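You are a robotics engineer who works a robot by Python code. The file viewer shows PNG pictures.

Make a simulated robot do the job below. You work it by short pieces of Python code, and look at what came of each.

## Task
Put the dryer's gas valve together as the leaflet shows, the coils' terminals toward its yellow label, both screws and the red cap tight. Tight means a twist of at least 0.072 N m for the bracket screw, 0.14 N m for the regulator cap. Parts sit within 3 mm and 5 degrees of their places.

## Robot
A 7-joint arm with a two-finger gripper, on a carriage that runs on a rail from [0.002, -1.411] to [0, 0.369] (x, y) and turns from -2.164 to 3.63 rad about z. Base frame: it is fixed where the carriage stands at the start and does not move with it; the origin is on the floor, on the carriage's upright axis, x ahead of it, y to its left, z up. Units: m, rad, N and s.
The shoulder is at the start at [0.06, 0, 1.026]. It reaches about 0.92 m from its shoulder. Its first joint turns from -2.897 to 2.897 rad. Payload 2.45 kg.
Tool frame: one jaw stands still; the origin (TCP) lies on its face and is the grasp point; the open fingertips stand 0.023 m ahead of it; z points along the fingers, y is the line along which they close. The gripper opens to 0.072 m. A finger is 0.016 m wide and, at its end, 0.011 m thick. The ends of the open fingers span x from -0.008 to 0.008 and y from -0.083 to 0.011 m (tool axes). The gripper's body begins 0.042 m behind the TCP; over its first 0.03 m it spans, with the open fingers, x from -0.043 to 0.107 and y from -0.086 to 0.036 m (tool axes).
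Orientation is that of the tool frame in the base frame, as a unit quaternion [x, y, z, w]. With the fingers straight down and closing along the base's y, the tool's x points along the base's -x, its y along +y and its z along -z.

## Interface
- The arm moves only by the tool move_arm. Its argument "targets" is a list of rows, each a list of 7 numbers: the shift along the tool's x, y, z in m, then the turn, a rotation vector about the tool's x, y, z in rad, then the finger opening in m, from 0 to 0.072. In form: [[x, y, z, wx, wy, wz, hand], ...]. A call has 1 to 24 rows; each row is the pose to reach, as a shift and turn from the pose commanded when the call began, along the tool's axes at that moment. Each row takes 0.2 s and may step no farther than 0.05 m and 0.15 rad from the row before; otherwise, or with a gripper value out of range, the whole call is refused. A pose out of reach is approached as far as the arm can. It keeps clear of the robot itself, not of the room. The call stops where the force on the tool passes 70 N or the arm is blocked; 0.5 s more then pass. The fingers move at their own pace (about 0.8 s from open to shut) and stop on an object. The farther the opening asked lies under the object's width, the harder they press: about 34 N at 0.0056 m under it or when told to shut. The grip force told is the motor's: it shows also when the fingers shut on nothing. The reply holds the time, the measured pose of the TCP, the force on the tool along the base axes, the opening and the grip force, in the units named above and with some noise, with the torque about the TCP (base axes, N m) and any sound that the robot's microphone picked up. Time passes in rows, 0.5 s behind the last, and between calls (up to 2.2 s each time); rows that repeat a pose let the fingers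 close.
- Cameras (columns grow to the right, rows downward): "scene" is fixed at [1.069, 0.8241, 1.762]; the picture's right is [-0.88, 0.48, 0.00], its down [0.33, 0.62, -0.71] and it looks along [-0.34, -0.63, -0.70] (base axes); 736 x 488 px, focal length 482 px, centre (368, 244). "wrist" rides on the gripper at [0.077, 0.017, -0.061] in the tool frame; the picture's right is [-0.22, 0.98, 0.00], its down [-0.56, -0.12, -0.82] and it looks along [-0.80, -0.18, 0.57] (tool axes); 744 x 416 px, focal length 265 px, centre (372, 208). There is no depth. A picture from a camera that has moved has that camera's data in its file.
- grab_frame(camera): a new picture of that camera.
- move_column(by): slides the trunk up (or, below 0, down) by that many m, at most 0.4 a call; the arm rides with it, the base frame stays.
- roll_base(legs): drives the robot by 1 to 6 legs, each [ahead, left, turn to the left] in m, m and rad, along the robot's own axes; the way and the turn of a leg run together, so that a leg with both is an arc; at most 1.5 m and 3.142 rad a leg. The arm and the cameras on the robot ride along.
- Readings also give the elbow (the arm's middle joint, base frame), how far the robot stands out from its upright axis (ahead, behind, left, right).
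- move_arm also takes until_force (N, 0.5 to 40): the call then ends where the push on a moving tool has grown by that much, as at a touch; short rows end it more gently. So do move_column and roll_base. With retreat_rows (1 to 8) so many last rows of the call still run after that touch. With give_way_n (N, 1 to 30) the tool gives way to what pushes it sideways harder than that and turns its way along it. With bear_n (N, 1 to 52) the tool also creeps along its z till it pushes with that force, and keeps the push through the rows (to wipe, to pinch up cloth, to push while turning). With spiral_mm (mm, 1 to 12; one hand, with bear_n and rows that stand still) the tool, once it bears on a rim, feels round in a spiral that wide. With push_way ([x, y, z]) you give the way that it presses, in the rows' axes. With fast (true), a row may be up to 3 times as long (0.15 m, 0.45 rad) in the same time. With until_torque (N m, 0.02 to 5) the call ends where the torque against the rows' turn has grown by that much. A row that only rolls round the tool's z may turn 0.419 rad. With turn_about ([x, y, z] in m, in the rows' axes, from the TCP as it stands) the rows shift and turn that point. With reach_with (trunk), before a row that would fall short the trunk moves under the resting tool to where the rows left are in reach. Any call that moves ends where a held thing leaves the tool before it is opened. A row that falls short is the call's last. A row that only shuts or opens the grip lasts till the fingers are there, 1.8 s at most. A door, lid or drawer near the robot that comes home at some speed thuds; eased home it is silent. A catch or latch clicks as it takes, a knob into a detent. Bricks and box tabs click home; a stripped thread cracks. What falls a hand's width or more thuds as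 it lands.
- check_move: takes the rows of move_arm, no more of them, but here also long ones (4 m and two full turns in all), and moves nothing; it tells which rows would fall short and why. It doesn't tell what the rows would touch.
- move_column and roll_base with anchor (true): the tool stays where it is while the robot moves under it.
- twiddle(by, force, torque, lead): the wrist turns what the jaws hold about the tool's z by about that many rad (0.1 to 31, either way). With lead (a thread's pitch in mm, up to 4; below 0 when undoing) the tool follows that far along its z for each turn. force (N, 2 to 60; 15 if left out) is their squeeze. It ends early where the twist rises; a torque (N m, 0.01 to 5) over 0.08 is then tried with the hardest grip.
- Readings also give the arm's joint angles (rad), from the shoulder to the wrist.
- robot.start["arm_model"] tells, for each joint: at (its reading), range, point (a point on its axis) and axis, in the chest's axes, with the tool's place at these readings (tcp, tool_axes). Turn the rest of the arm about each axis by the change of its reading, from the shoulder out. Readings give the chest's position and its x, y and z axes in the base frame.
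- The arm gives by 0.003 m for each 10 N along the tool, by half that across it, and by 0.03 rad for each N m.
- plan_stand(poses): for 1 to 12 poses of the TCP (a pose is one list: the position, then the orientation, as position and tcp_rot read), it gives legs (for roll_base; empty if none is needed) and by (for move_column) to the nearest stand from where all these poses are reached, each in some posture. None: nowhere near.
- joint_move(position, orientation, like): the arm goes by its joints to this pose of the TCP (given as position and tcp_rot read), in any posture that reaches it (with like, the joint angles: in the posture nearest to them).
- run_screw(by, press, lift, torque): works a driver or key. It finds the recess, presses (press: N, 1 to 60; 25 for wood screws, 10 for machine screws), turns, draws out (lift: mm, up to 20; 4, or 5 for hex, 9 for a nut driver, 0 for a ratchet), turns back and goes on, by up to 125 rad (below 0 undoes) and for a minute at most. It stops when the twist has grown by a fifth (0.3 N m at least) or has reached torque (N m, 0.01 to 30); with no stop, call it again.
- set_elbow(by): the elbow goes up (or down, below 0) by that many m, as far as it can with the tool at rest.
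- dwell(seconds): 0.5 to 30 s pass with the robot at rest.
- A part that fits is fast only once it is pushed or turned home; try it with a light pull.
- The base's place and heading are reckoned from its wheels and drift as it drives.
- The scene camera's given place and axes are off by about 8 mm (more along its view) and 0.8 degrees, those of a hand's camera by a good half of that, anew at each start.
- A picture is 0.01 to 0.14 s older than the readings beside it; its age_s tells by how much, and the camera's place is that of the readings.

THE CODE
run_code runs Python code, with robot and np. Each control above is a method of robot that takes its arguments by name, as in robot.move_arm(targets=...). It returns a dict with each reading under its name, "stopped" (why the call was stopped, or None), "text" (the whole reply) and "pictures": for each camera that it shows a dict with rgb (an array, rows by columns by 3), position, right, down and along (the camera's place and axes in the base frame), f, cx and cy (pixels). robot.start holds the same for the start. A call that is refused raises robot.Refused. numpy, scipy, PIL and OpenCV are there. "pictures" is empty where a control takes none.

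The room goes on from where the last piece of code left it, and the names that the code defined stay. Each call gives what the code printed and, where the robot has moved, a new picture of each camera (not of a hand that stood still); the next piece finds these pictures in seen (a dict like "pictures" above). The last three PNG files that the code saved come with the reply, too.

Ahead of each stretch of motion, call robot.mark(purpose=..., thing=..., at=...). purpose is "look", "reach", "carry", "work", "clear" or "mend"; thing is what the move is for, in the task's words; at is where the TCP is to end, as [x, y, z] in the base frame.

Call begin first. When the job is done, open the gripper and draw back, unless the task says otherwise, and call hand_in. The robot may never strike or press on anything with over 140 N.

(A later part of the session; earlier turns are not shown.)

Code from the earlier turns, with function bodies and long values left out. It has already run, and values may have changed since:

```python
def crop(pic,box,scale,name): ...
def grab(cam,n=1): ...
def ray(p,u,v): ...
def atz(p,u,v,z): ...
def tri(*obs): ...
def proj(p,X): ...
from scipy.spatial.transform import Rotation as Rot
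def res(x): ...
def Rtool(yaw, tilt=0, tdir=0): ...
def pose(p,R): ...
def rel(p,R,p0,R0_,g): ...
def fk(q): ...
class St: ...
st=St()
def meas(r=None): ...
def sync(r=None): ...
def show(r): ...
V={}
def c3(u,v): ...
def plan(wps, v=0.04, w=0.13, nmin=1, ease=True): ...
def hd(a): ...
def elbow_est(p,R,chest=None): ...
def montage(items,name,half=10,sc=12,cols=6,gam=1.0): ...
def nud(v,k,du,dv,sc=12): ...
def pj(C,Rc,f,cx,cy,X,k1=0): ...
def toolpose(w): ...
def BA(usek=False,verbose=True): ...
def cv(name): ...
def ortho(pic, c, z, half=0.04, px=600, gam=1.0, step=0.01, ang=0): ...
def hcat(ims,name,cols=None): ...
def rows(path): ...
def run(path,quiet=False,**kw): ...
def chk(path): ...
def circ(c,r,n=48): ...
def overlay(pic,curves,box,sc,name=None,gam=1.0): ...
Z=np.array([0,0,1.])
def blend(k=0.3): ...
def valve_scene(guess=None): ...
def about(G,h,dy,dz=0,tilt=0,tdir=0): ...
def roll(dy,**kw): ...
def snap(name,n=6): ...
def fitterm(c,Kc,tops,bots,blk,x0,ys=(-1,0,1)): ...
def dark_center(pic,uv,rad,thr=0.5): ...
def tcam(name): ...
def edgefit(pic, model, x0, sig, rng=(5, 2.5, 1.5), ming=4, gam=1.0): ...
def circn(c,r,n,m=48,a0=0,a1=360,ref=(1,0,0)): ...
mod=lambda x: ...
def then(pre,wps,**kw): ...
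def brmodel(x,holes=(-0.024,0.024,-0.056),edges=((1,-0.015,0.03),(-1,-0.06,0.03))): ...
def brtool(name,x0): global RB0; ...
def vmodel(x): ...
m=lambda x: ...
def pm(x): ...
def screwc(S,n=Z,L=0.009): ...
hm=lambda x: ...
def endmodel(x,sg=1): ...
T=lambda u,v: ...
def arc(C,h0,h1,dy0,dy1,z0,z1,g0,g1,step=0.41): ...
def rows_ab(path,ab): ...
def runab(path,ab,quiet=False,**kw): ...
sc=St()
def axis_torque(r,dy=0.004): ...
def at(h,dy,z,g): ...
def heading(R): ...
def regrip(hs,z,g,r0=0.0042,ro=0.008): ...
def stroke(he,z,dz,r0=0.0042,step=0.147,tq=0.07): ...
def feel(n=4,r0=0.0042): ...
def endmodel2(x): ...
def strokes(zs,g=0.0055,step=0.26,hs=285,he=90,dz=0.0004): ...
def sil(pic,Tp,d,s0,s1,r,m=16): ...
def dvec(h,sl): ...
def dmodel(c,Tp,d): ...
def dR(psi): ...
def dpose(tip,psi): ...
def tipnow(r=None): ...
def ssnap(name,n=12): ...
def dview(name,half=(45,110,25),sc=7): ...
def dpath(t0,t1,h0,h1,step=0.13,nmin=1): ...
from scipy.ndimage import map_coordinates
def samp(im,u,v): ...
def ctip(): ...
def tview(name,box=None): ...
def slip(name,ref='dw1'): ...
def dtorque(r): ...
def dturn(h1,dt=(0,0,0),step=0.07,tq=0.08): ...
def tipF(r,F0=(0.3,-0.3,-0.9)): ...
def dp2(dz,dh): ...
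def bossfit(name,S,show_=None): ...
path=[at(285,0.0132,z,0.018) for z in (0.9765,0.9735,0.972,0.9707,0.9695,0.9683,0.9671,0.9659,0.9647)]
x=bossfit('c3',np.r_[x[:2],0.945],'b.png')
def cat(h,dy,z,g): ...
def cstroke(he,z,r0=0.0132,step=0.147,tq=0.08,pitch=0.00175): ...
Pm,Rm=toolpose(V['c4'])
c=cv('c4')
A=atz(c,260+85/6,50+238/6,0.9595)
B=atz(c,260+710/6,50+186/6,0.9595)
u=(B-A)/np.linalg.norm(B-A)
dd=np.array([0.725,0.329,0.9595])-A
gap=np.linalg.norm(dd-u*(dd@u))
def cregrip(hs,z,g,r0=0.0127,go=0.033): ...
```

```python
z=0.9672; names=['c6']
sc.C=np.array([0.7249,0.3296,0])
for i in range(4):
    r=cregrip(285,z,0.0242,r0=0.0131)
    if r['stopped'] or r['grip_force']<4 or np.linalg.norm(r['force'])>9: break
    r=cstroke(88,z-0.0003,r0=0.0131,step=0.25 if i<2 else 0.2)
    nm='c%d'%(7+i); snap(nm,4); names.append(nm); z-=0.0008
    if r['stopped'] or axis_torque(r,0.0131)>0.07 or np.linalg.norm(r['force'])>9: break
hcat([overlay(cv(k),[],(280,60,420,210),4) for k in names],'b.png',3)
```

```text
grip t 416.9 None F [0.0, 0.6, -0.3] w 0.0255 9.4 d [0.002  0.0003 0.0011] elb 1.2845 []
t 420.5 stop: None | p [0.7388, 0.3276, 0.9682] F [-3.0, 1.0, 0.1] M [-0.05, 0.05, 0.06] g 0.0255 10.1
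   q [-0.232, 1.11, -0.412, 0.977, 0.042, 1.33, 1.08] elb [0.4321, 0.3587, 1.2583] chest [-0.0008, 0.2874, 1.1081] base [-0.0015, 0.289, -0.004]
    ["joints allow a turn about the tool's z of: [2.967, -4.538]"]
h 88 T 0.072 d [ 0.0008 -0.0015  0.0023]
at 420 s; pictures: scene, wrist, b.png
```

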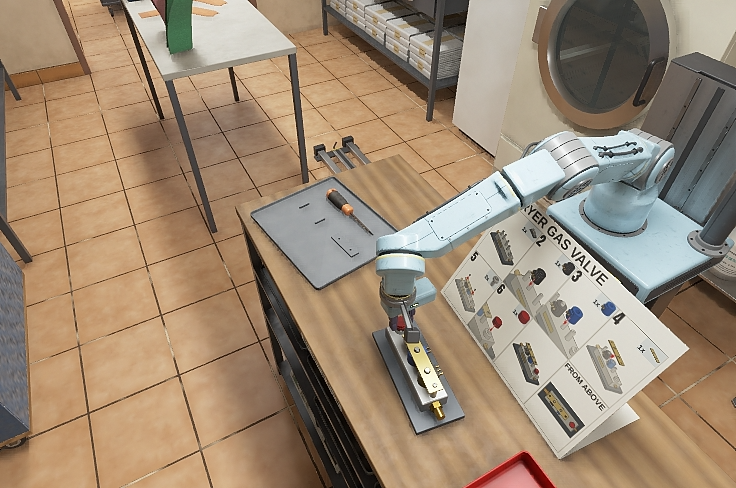

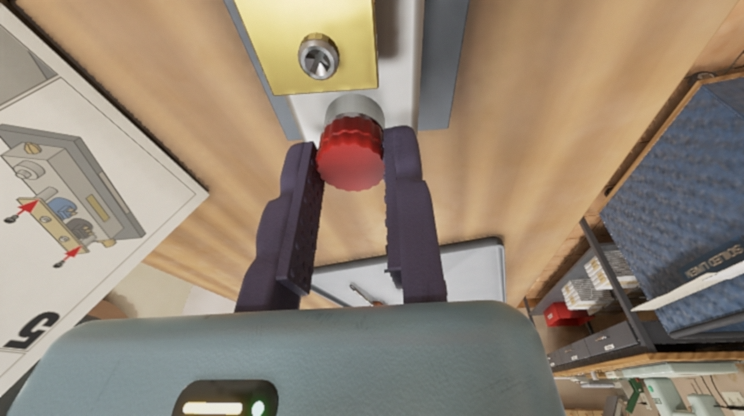

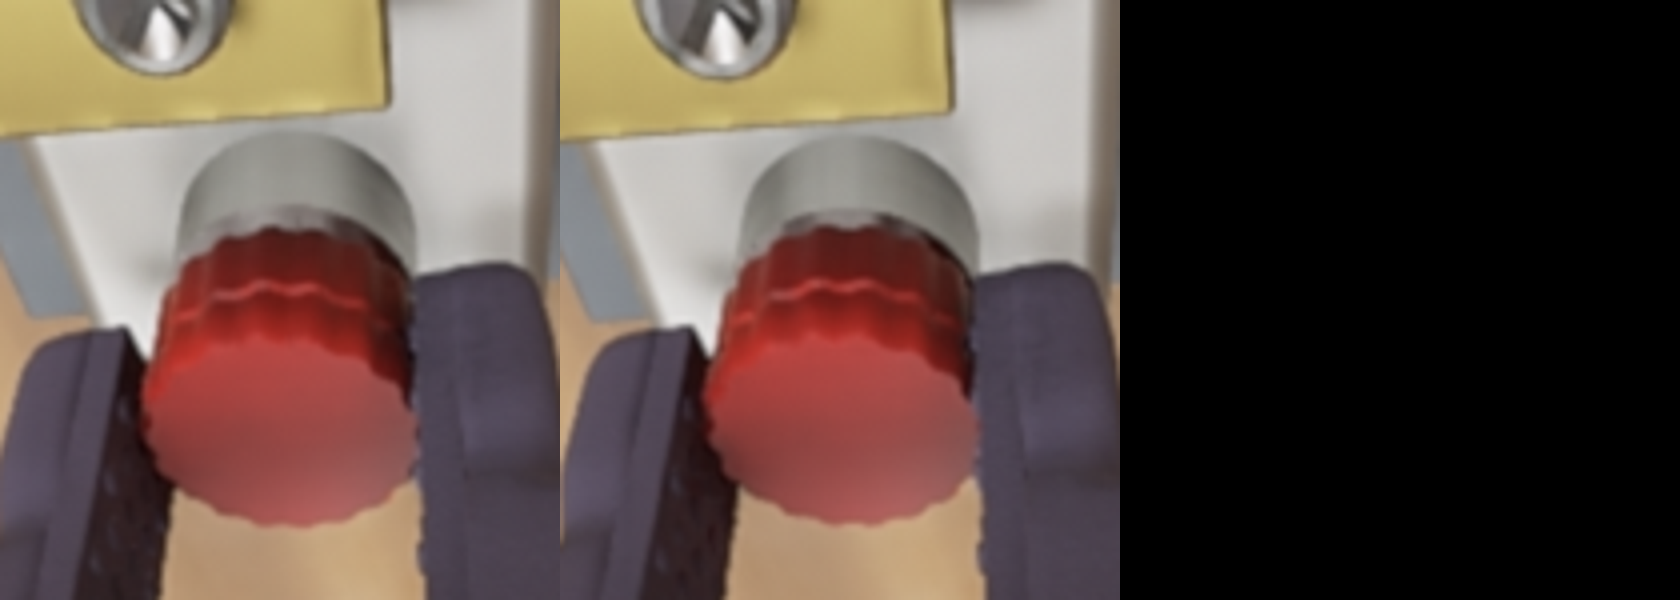

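```python
names=['c7']
for i in range(3):
    r=cregrip(285,z,0.0238,r0=0.0129)
    if r['stopped'] or r['grip_force']<4 or np.linalg.norm(r['force'])>9: break
    r=cstroke(88,z-0.0003,r0=0.0129,step=0.22 if i<1 else 0.18)
    nm='c%d'%(8+i); snap(nm,4); names.append(nm); z-=0.0009
    if r['stopped'] or axis_torque(r,0.0131)>0.075 or np.linalg.norm(r['force'])>9: break
hcat([overlay(cv(k),[],(280,60,420,210),4) for k in names],'b.png',3)
```

```text
grip t 424.0 None F [-0.7, -2.1, -0.4] w 0.0264 15.9 d [ 0.0007 -0.0014  0.0005] elb 1.2844 []
t 428.0 stop: None | p [0.7385, 0.3279, 0.9667] F [-0.4, 0.1, 0.0] M [0.01, 0.0, 0.01] g 0.0264 16.8
   q [-0.236, 1.11, -0.417, 0.979, 0.045, 1.328, 1.08] elb [0.4326, 0.3595, 1.2591] chest [-0.0005, 0.2874, 1.1081] base [-0.0015, 0.289, -0.004]
    ["joints allow a turn about the tool's z of: [2.967, -4.538]"]
h 88 T 0.011 d [ 0.0007 -0.0012  0.0016]
grip t 431.3 None F [-3.0, 0.8, -0.1] w 0.026 12.7 d [ 0.0003 -0.0007  0.0022] elb 1.2854 []
t 435.7 stop: None | p [0.7388, 0.3272, 0.9654] F [-3.0, -0.8, -0.2] M [-0.05, 0.08, 0.0] g 0.0257 12.1
   q [-0.237, 1.114, -0.422, 0.979, 0.051, 1.328, 1.079] elb [0.4344, 0.3609, 1.2553] chest [-0.0008, 0.2873, 1.1081] base [-0.0015, 0.289, -0.004]
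    ["joints allow a turn about the tool's z of: [2.967, -4.538]"]
h 88 T -0.012 d [ 0.001  -0.0019  0.0012]
grip t 439.0 None F [-4.8, -1.3, 0.1] w 0.0264 15.9 d [ 0.0018 -0.0023  0.0002] elb 1.2856 []
t 441.8 stop: stopped in row 10: the torque grew by the amount asked; the commanded pose is now the measured one | p [0.7214, 0.3402, 0.9655] F [1.2, 0.9, 1.1] M [0.0, -0.03, -0.06] g 0.0264 15.7
   q [-0.056, 1.031, 0.065, 1.089, -0.396, 1.204, -0.583] elb [0.4283, 0.3103, 1.2828] chest [-0.0005, 0.2877, 1.108] base [-0.0015, 0.289, -0.004]
    ["joints allow a turn about the tool's z of: [5.061, -2.618]", 'stopped in row 10: the torque grew by the amount asked; the commanded pose is now the measured one']
h 201.2 T -0.079 d [0. 0. 0.]
at 442 s; pictures: scene, wrist, b.png
```

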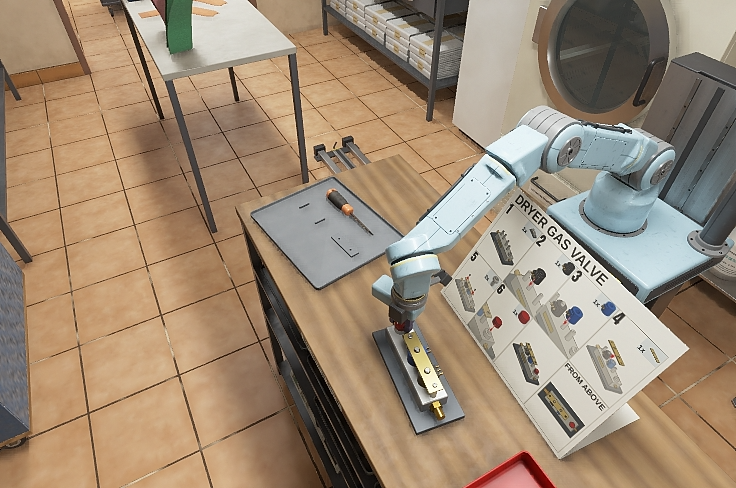

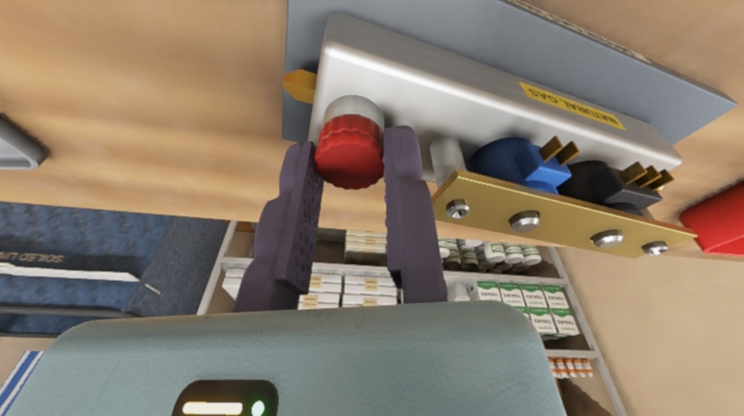

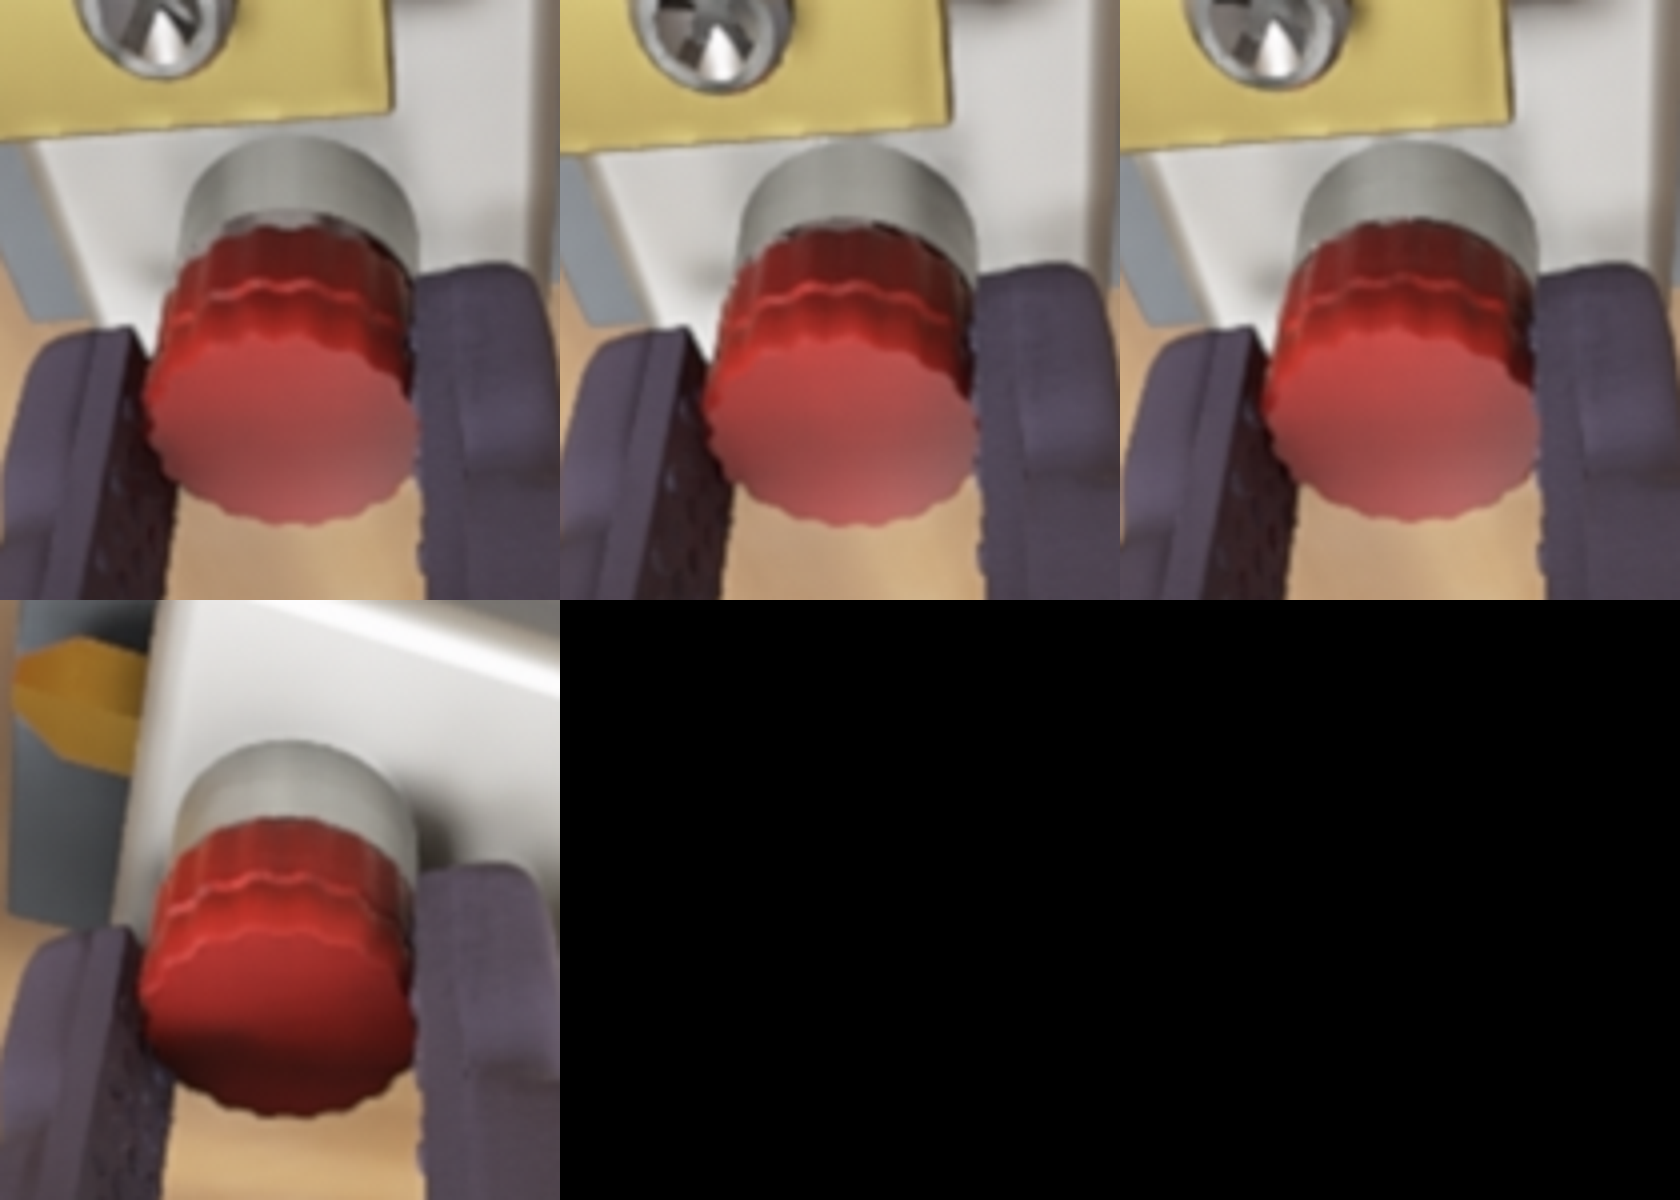

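```python
st.P,st.R=toolpose(V['c10']); ab=np.array([0.0003,-0.013,0])
def nudge(deg,pre=()):
    c0=st.P+st.R@ab; R=Rot.from_rotvec(-Z*np.radians(deg)).as_matrix()@st.R
    r=runab(list(pre)+[(c0-R@ab,R,0.018)],ab); T=axis_torque(r,0.013); print('h',round(heading(st.R),1),round(heading(meas()[1]),1),'T',round(T,3)); return T
robot.mark(purpose='work',thing='red cap',at=[float(v) for v in st.P])
T=nudge(3.5,[(st.P,st.R,0.018)]); snap('c11',4)
hcat([overlay(cv(k),[],(280,60,420,210),5) for k in ('c10','c11')],'b.png',2)
```

```text
t 442.8 stop: None | p [0.7217, 0.3408, 0.9658] F [2.2, 0.4, 0.1] M [0.01, -0.07, 0.18] g 0.0259 33.0
   q [-0.061, 1.031, 0.052, 1.087, -0.386, 1.204, -0.539] elb [0.4266, 0.3115, 1.2859] chest [-0.0004, 0.2875, 1.108] base [-0.0015, 0.289, -0.004]
    ["joints allow a turn about the tool's z of: [4.887, -2.793]"]
h 197.7 198.3 T 0.151
at 443 s; pictures: scene, wrist, b.png
```

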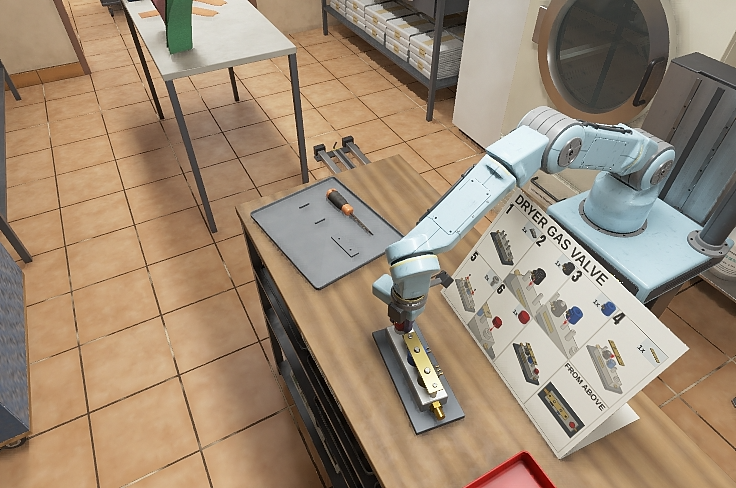

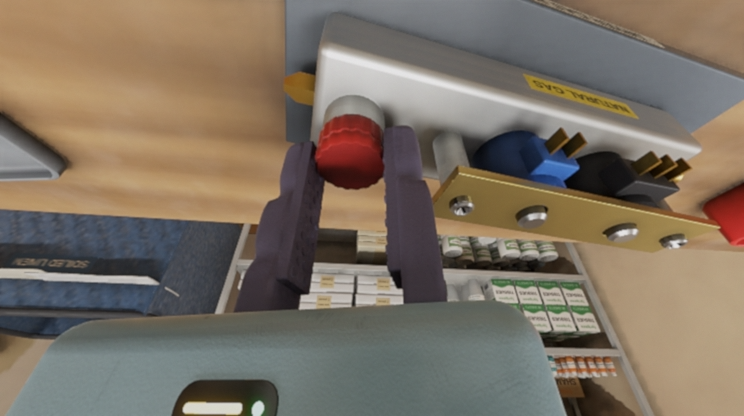

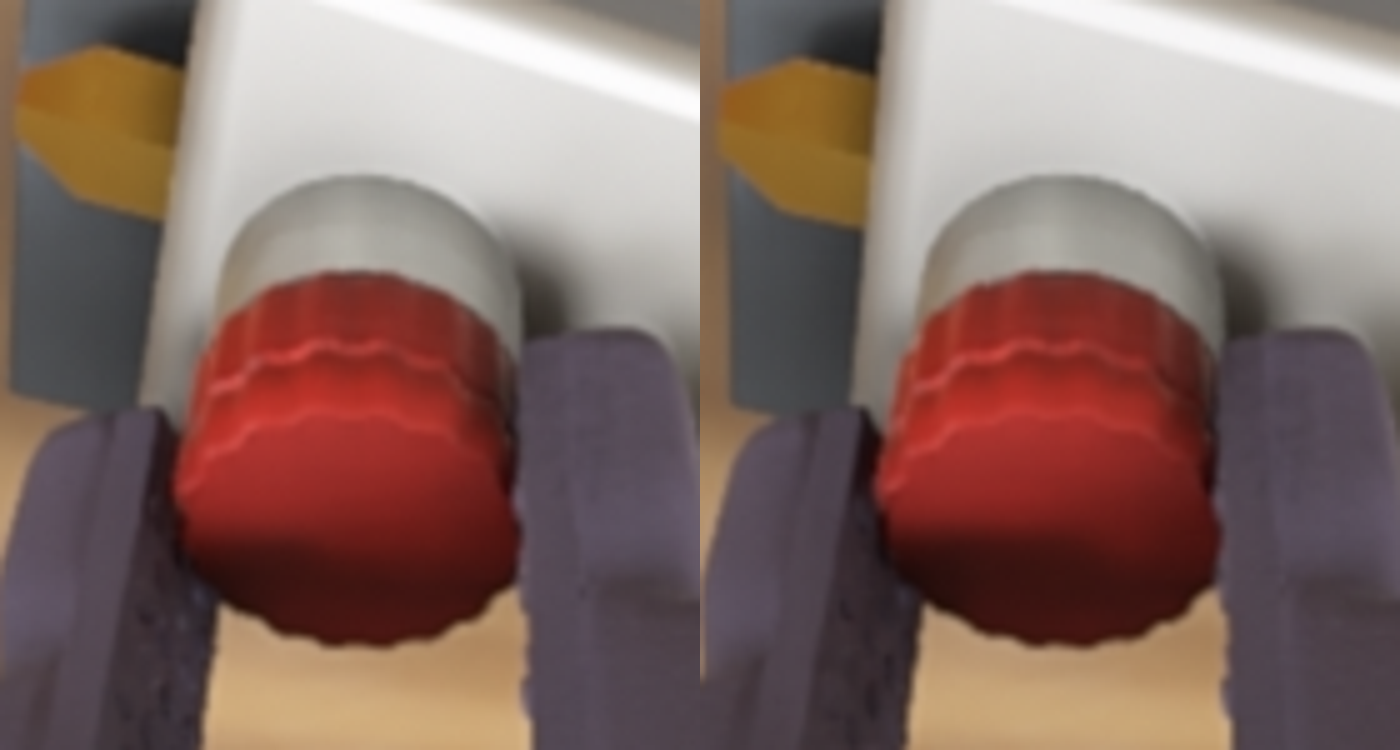

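```python
T=nudge(2.2); snap('c12',4)
hcat([overlay(cv(k),[],(280,60,420,210),5) for k in ('c11','c12')],'b.png',2)
```

```text
t 443.2 stop: None | p [0.7221, 0.341, 0.9657] F [1.4, -0.2, 0.5] M [-0.01, -0.04, 0.15] g 0.0259 32.7
   q [-0.068, 1.033, 0.042, 1.086, -0.379, 1.203, -0.503] elb [0.4273, 0.312, 1.283] chest [-0.0004, 0.2875, 1.108] base [-0.0015, 0.289, -0.004]
    ["joints allow a turn about the tool's z of: [4.887, -2.793]"]
h 195.5 196.0 T 0.133
at 443 s; pictures: scene, wrist, b.png
```

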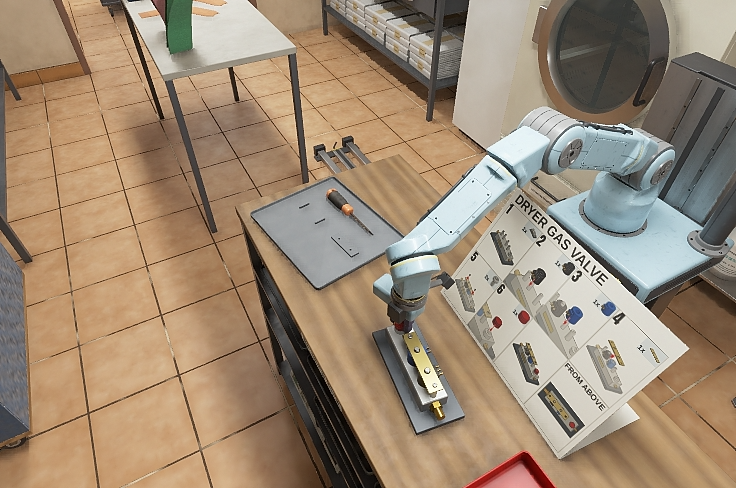

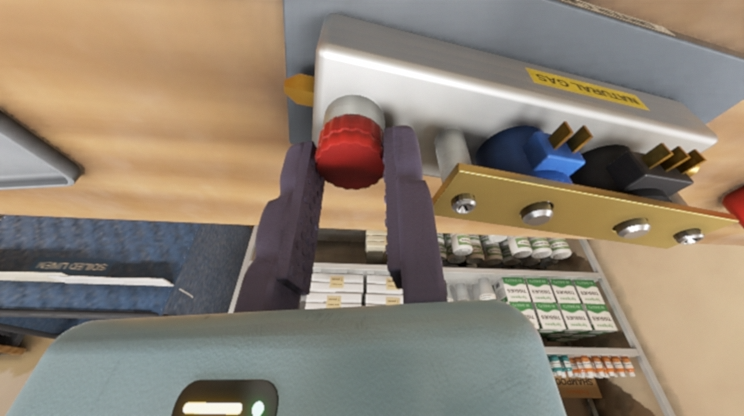

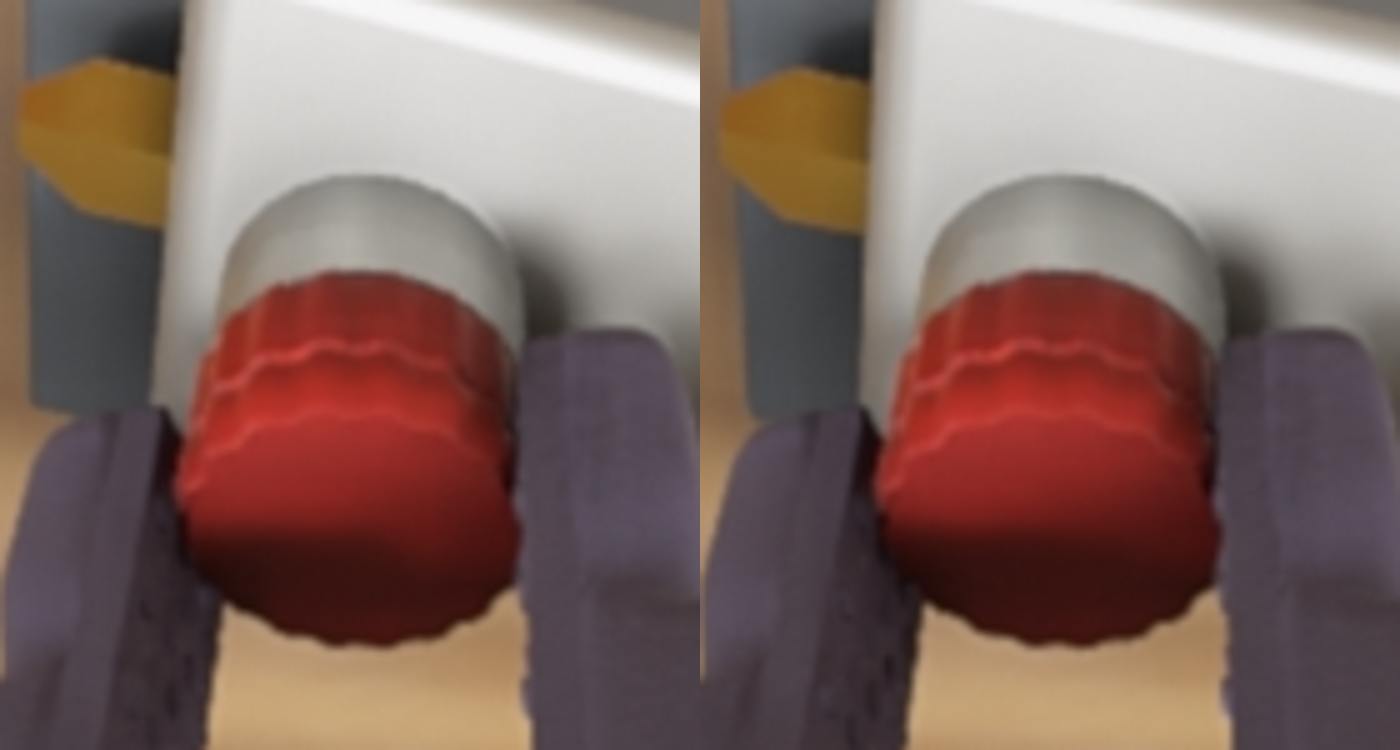

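```python
T=nudge(8); snap('c13',4)
hcat([overlay(cv(k),[],(280,60,420,210),5) for k in ('c12','c13')],'b.png',2)
```

```text
t 443.7 stop: None | p [0.7238, 0.3423, 0.9654] F [3.5, 0.4, 0.2] M [0.02, -0.04, 0.27] g 0.0259 33.3
   q [-0.082, 1.037, 0.01, 1.075, -0.349, 1.211, -0.384] elb [0.4286, 0.3189, 1.2822] chest [-0.0003, 0.2875, 1.108] base [-0.0015, 0.289, -0.004]
    ["joints allow a turn about the tool's z of: [4.712, -2.967]"]
h 187.5 188.1 T 0.224
at 444 s; pictures: scene, wrist, b.png
```

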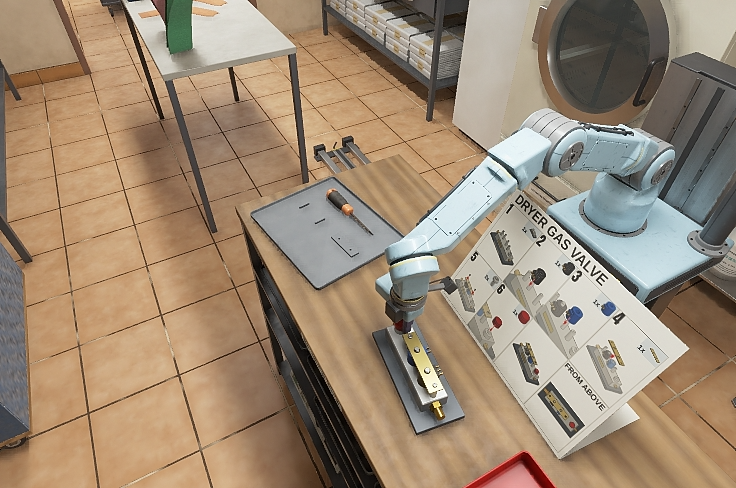

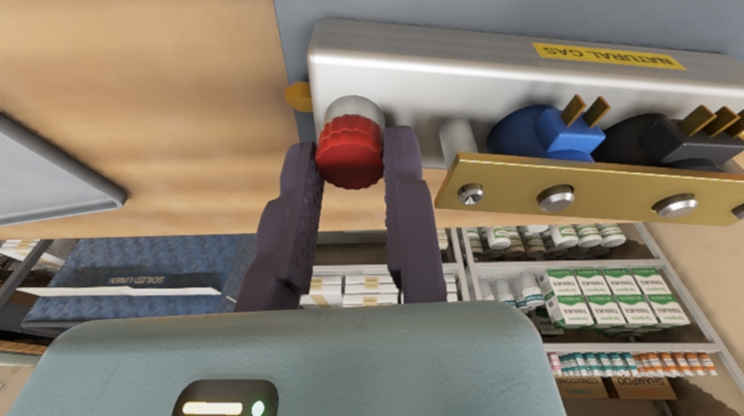

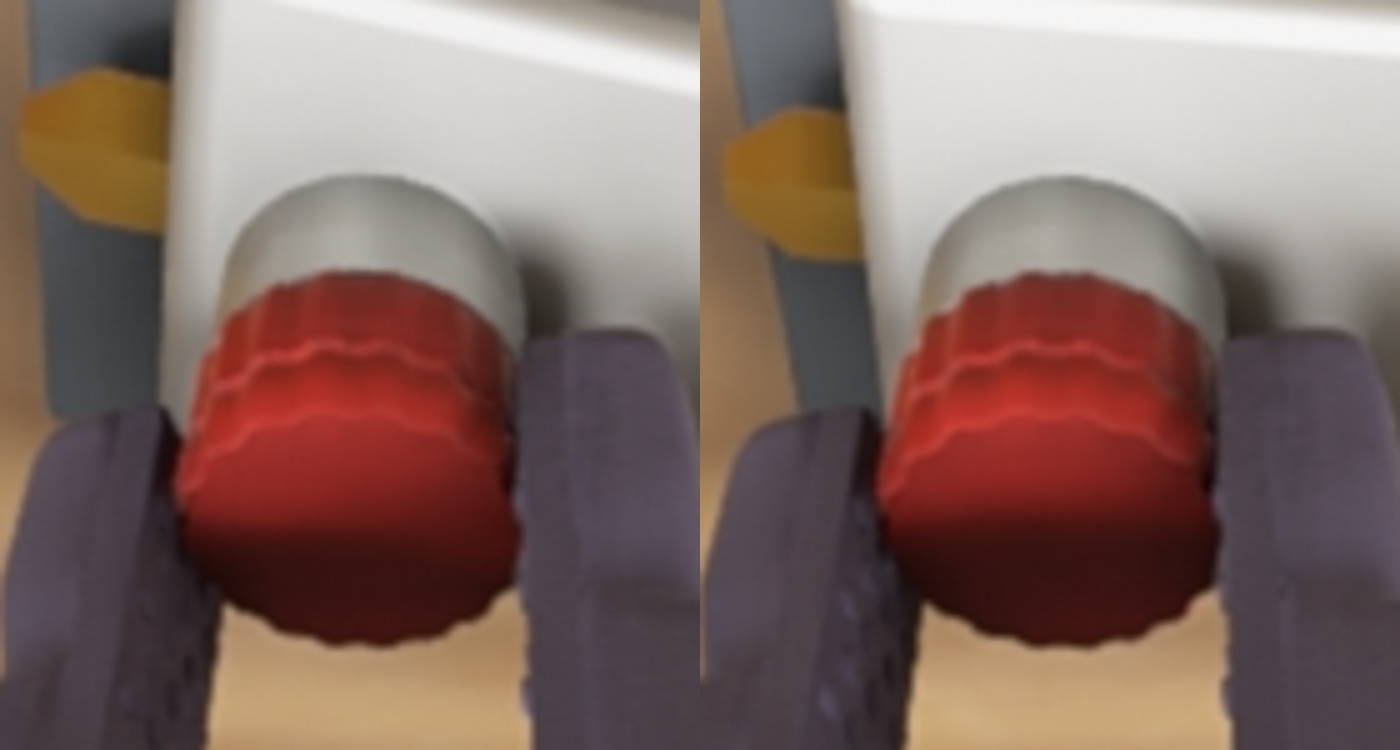

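```python
T=nudge(4)
if T>0.19:
    P0=st.P.copy(); R0=st.R.copy(); y=R0[:,1]
    robot.mark(purpose='clear',thing='red cap',at=[float(v) for v in P0+0.04*Z])
    r=run([(P0,R0,0.033),(P0+0.002*y+0.003*Z,R0,0.033),(P0+0.002*y+0.02*Z,R0,0.033),(P0+0.002*y+[-0.004,0,0.04],R0,0.033)])
    snap('e0',8); V['S10']=grab('scene',8)
    crop(V['e0'],(250,0,744,230),3.5,'a.png')
    Cv=np.array([0.7373,0.4088,0.911]); Q0=Cv+0.080*hd(81.5)+0.028*hd(171.5)
    Rp=Rtool(250,24,-10); ft=np.array([0,-0.011,0.021])
    def pp(Q,g=0.0): return (np.array(Q)-Rp@ft,Rp,g)
    path=plan([pp(Q0+[-0.028,-0.008,0.062],0.004),pp(Q0+[-0.010,0,0.0])],v=0.03,w=0.13)
    for p,R,g in path: print(p,p+R@[0,-0.011-g,0.023],round(g,3),elbow_est(p,R)[:2])
    push=[pp(Q0+[d,0,0]) for d in np.linspace(-0.005,0.065,15)]
    print(chk(path+push),elbow_est(*push[-1][:2]))
```

```text
t 444.2 stop: None | p [0.724, 0.3422, 0.9654] F [0.6, -1.3, -0.3] M [0.07, 0.03, 0.18] g 0.0257 32.5
   q [-0.087, 1.04, -0.003, 1.066, -0.332, 1.22, -0.326] elb [0.4287, 0.3203, 1.2798] chest [-0.0006, 0.2874, 1.108] base [-0.0015, 0.289, -0.004]
    ["joints allow a turn about the tool's z of: [4.712, -2.967]"]
h 183.5 183.9 T 0.173
at 444 s; pictures: scene, wrist
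```

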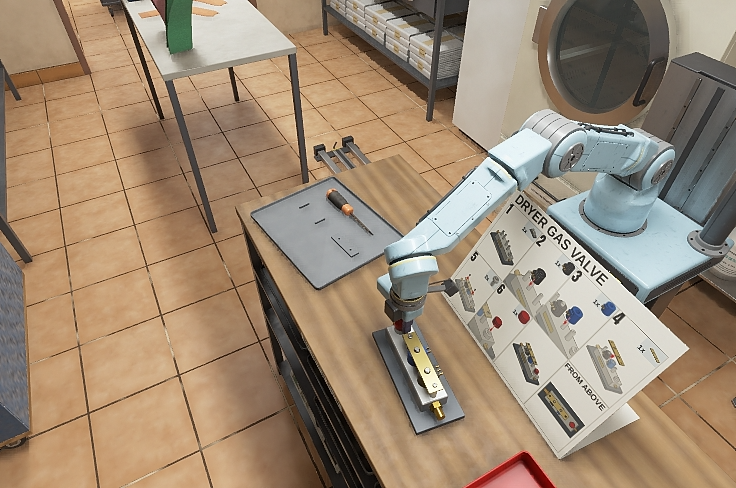

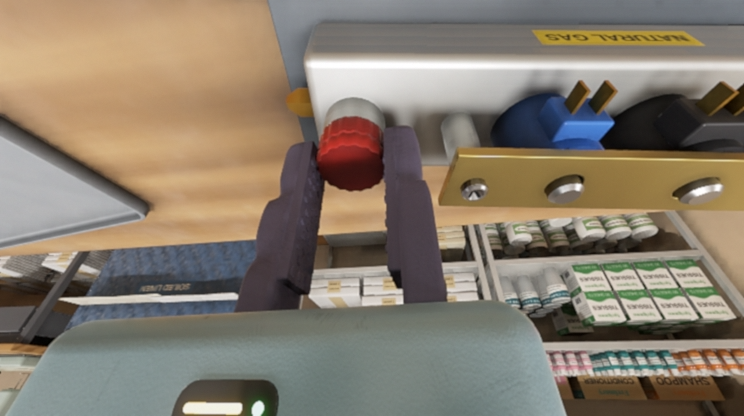

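```python
snap('c14',6)
hcat([overlay(cv(k),[],(300,90,400,200),7,gam=0.7) for k in ('c11','c12','c13','c14')],'b.png',2)
def ribphase(name):
    c=tcam(name); im=c['rgb'].astype(float); red=(im[...,0]-im[...,1])/(im.sum(-1)+20)
    th=np.radians(np.arange(122,252,1.0)); rr=np.arange(0.0105,0.016,0.0001); zt=0.0127
    X=np.stack([rr[None]*np.cos(th)[:,None],-0.0132+rr[None]*np.sin(th)[:,None],np.full((len(th),len(rr)),zt)],-1)
    uv=proj(c,X); v=map_coordinates(red,[uv[...,1]-.5,uv[...,0]-.5],order=3)
    a=(v-v[:,-5:].mean(1,keepdims=True))/(v[:,:5].mean(1,keepdims=True)-v[:,-5:].mean(1,keepdims=True)); re=rr[0]+a.sum(1)*0.0001
    out=[]
    for N in (16,18,20,22,24):
        A=np.c_[np.ones_like(th),np.cos(th),np.sin(th),np.cos(2*th),np.sin(2*th),np.cos(N*th),np.sin(N*th)]; co=np.linalg.lstsq(A,re,rcond=None)[0]
        out.append((np.hypot(co[5],co[6]),N,np.degrees(np.arctan2(co[6],co[5]))/N))
    return max(out),re.mean()
for k in ('c9','c10','c11','c12','c13','c14'):
    (amp,N,ph),rm=ribphase(k); h=heading(toolpose(V[k])[1]); print(k,round(amp*1e3,2),N,round(ph,2),round(rm*1e3,2),'hand',round(h,1),'cap world',round((h-ph)%(360/N),2))
```

```text
c9 0.55 18 -6.56 12.5 hand 87.8 cap world 14.36
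c10 0.24 18 5.6 11.95 hand 201.2 cap world 15.61
c11 0.25 16 4.03 11.94 hand 198.3 cap world 14.27
c12 0.25 16 4.36 11.91 hand 196.1 cap world 11.7
c13 0.22 16 3.42 12.03 hand 188.2 cap world 4.75
c14 0.27 18 -2.23 12.75 hand 183.9 cap world 6.12
at 444 s; pictures: b.png
```

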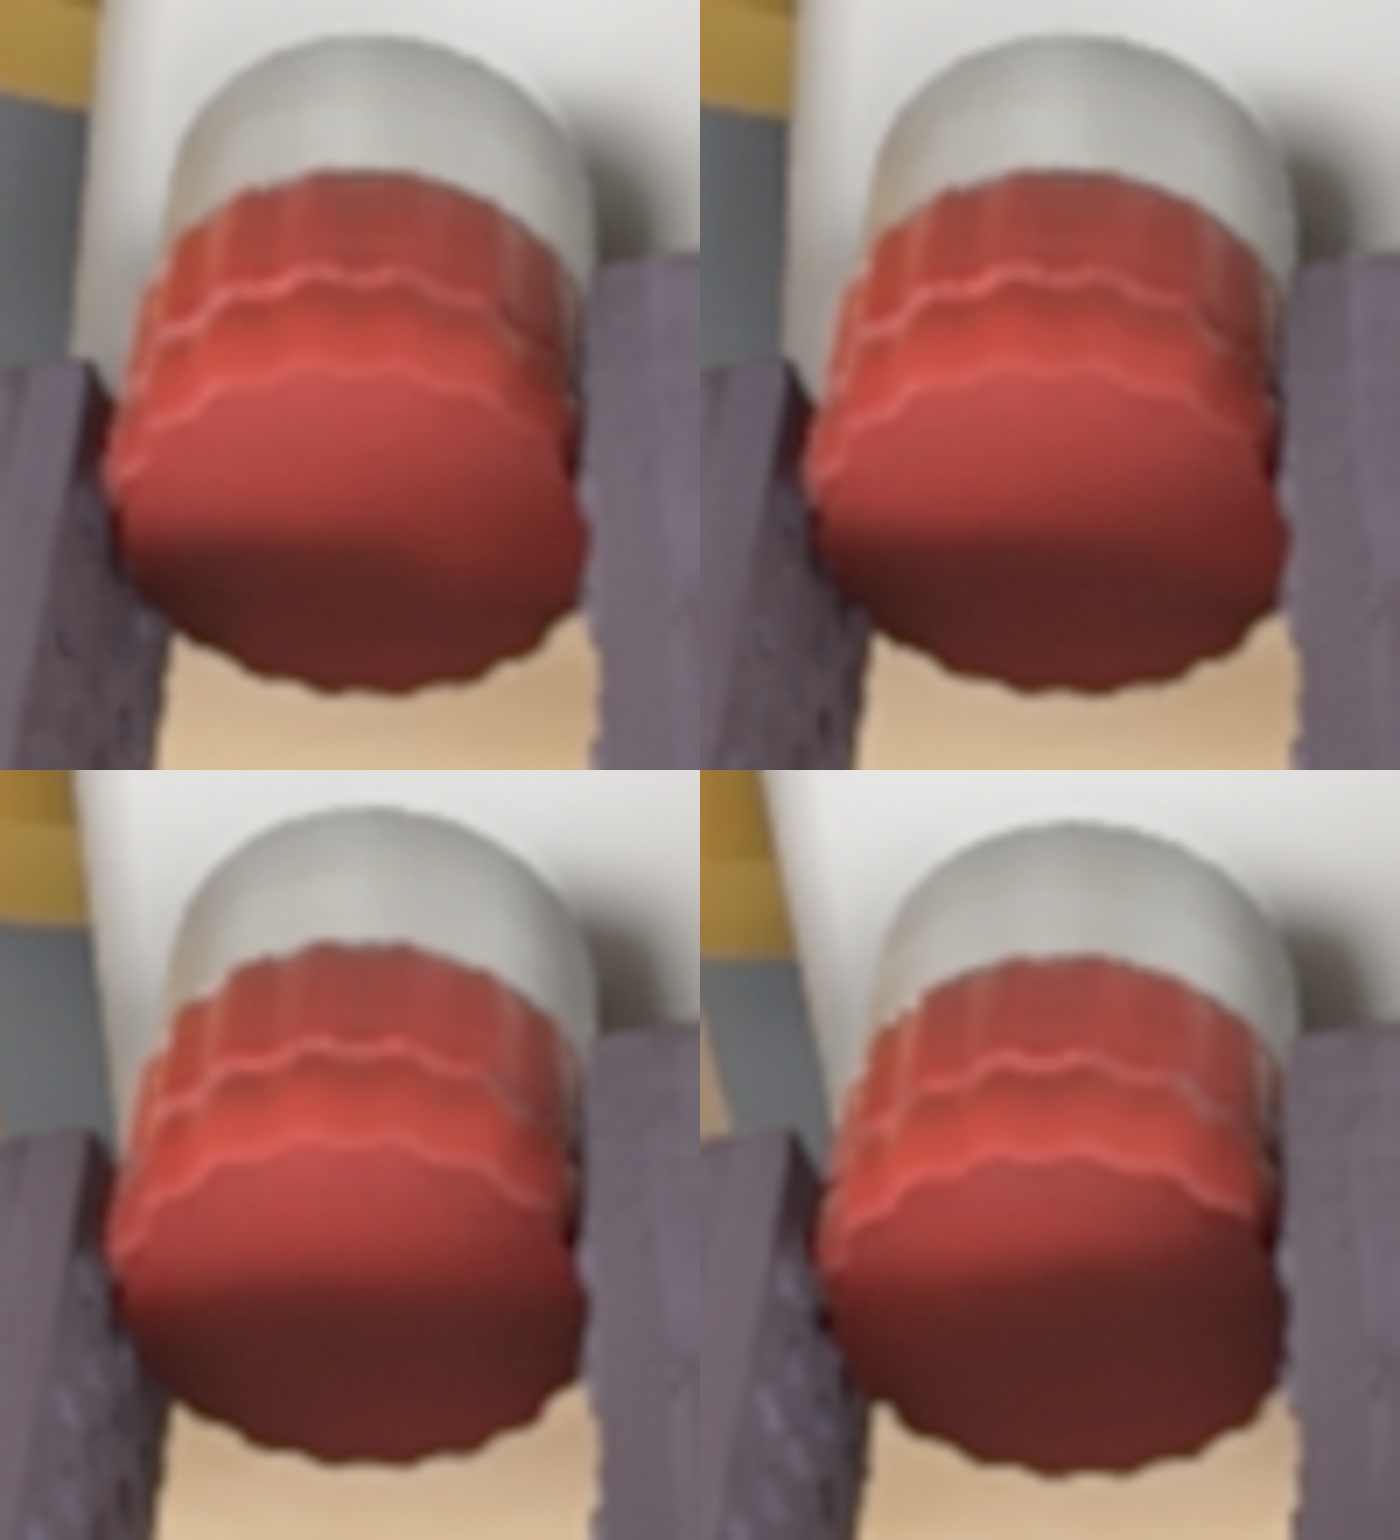

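```python
ab=np.array([-0.0005,-0.013,0])
T=nudge(5); snap('c15',6); Tm=feel(3,0.013)
hcat([overlay(cv(k),[],(300,90,400,200),7,gam=0.7) for k in ('c14','c15')],'b.png',2)
```

```text
t 444.7 stop: None | p [0.7255, 0.3415, 0.9642] F [0.3, -0.5, 0.3] M [-0.02, -0.01, 0.27] g 0.0257 30.9
   q [-0.096, 1.045, -0.024, 1.056, -0.314, 1.227, -0.253] elb [0.427, 0.3212, 1.277] chest [-0.0006, 0.2874, 1.108] base [-0.0015, 0.289, -0.004]
    ["joints allow a turn about the tool's z of: [4.538, -2.967]"]
h 178.5 178.9 T 0.266
T [0.13  0.127 0.101] 0.11922679147510677 ['chest position: [-0.0005, 0.2874, 1.108]', 'chest axes: [[1.0, -0.0053, -0.0001], [0.0053, 1.0, 0.0001], [0.0001, -0.0001, 1.0]]']
at 446 s; pictures: scene, wrist, b.png
```

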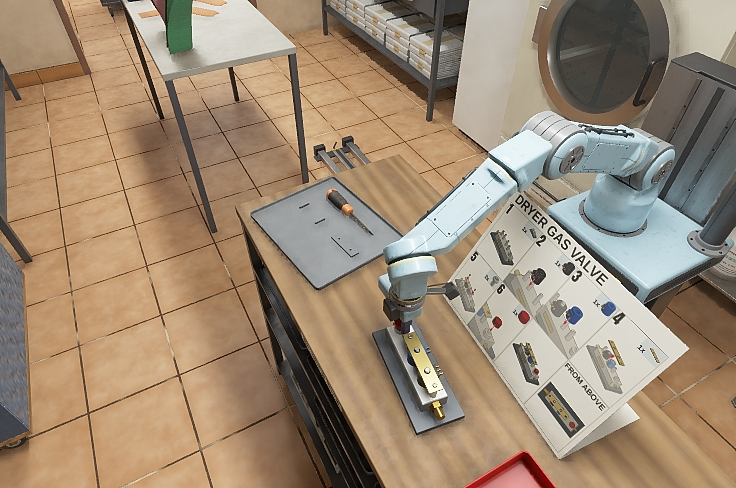

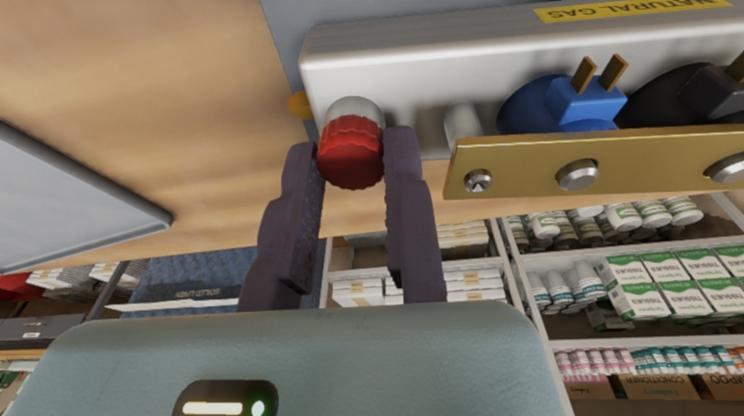

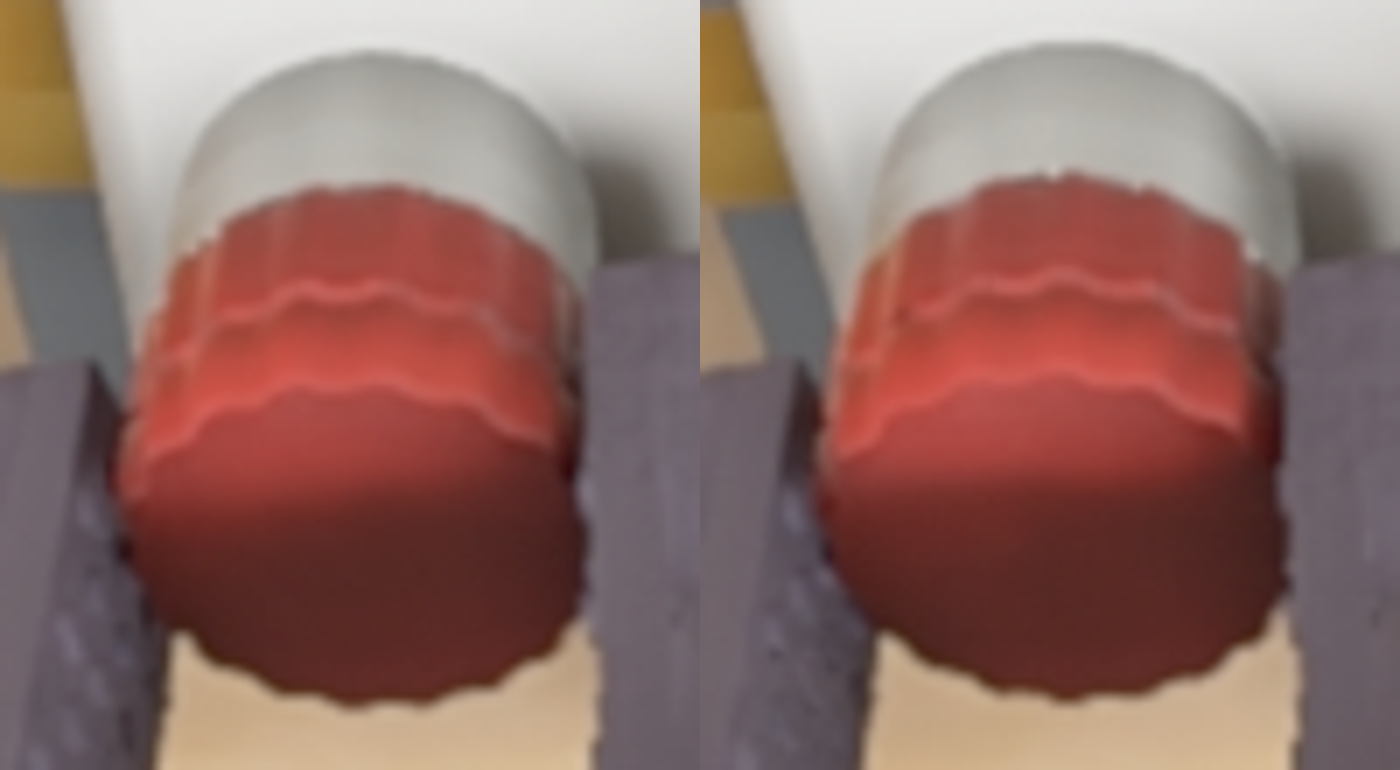

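```python
snap('c16',6); print(st.last['text'])
hcat([overlay(cv(k),[],(300,90,400,200),7,gam=0.7) for k in ('c15','c16')],'b.png',2)
P0=st.P.copy(); R0=st.R.copy(); y=R0[:,1]
robot.mark(purpose='clear',thing='red cap',at=[float(v) for v in P0+0.04*Z])
r=run([(P0,R0,0.033),(P0+0.002*y+0.003*Z,R0,0.033),(P0+0.002*y+0.02*Z,R0,0.033),(P0+0.002*y+[-0.004,0,0.04],R0,0.033)])
snap('e0',8); V['S10']=grab('scene',8)
Cv=np.array([0.7373,0.4088,0.911]); Q0=Cv+0.080*hd(81.5)+0.028*hd(171.5)
Rp=Rtool(250,24,-10); ft=np.array([0,-0.011,0.021])
def pp(Q,g=0.0): return (np.array(Q)-Rp@ft,Rp,g)
path=plan([pp(Q0+[-0.028,-0.008,0.062],0.004),pp(Q0+[-0.010,0,0.0])],v=0.03,w=0.13)
for p,R,g in path: print(p,p+R@[0,-0.011-g,0.023],round(g,3),elbow_est(p,R)[:2])
push=[pp(Q0+[d,0,0]) for d in np.linspace(-0.005,0.065,15)]
print(chk(path+push),elbow_est(*push[-1][:2]))
overlay(cv('c10'),[circn(Q0,0.008,hd(171.5))],(480,40,744,270),6,'a.png')
```

```text
t: 446.2
position: [0.7255, 0.3414, 0.9642]
tcp_rot: [0.01, 1.0, 0.001, -0.002]
force: [2.2, -1.5, 0.4]
mean force: [0.88, -0.49, -0.02]
moment: [-0.01, 0.01, 0.13]
grip_width: 0.0254
grip_force: 31.2
joint angles: [-0.096, 1.045, -0.023, 1.056, -0.314, 1.227, -0.251]
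elbow: [0.427, 0.3212, 1.277]
trunk travel left (down, up): [-0.59, 0.0]
robot x, y, heading: [-0.0015, 0.289, -0.004]
stands out: [0.781, 0.228, 0.292, 1.909]
chest position: [-0.0005, 0.2874, 1.108]
chest axes: [[1.0, -0.0053, -0.0001], [0.0053, 1.0, 0.0001], [0.0001, -0.0001, 1.0]]
t 447.9 stop: None | p [0.7211, 0.3434, 1.0071] F [-0.7, -0.2, 0.8] M [0.01, 0.01, 0.0] g 0.0334 0.1
   q [-0.101, 0.983, -0.03, 1.063, -0.333, 1.299, -0.274] elb [0.4158, 0.3229, 1.2992] chest [-0.0007, 0.2874, 1.108] base [-0.0015, 0.289, -0.004]
    ["joints allow a turn about the tool's z of: [4.538, -2.967]"]
[0.7159 0.3547 1.0059] [0.7176 0.3118 0.9835] 0.032 (np.float64(0.663), array([0.4122, 0.3251, 1.3087]))
[0.7052 0.3751 1.0057] [0.712  0.3347 0.9846] 0.029 (np.float64(0.649), array([0.4028, 0.3386, 1.3216]))
[0.6965 0.394  1.0052] [0.7079 0.3567 0.9854] 0.026 (np.float64(0.638), array([0.3946, 0.351 , 1.331 ]))
[0.6898 0.4113 1.0044] [0.705  0.3775 0.9858] 0.024 (np.float64(0.629), array([0.3876, 0.3622, 1.338 ]))
[0.6847 0.4271 1.0033] [0.7029 0.3971 0.9857] 0.021 (np.float64(0.621), array([0.3815, 0.3721, 1.343 ]))
[0.6809 0.4413 1.0019] [0.7015 0.4154 0.9852] 0.018 (np.float64(0.615), array([0.3764, 0.3809, 1.3466]))
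[0.6784 0.4539 1.0001] [0.7006 0.4321 0.9842] 0.015 (np.float64(0.609), array([0.3722, 0.3885, 1.3491]))
[0.6768 0.465  0.9979] [0.7    0.4471 0.9825] 0.013 (np.float64(0.603), array([0.3687, 0.3949, 1.3508]))
[0.676  0.4743 0.9952] [0.6994 0.4604 0.9802] 0.01 (np.float64(0.598), array([0.366 , 0.4   , 1.3519]))
[0.6757 0.4821 0.9921] [0.6988 0.4717 0.9773] 0.007 (np.float64(0.593), array([0.364 , 0.404 , 1.3525]))
[0.6756 0.4882 0.9885] [0.6979 0.481  0.9736] 0.005 (np.float64(0.587), array([0.3626, 0.4067, 1.3529]))
[0.6788 0.4928 0.9748] [0.6997 0.4867 0.9592] 0.003 (np.float64(0.59), array([0.3685, 0.4108, 1.3434]))
[0.6884 0.4961 0.9425] [0.7077 0.4906 0.9263] 0.001 (np.float64(0.599), array([0.3836, 0.4165, 1.3186]))
[0.6936 0.4971 0.9258] [0.7122 0.4919 0.9092] 0.0 (np.float64(0.604), array([0.3912, 0.4189, 1.3049]))
every row is in reach (np.float64(0.675), array([0.4226, 0.4144, 1.2425]), array([0.6959, 0.51  , 1.0917]))
at 448 s; pictures: scene, wrist, b.png, a.png
```

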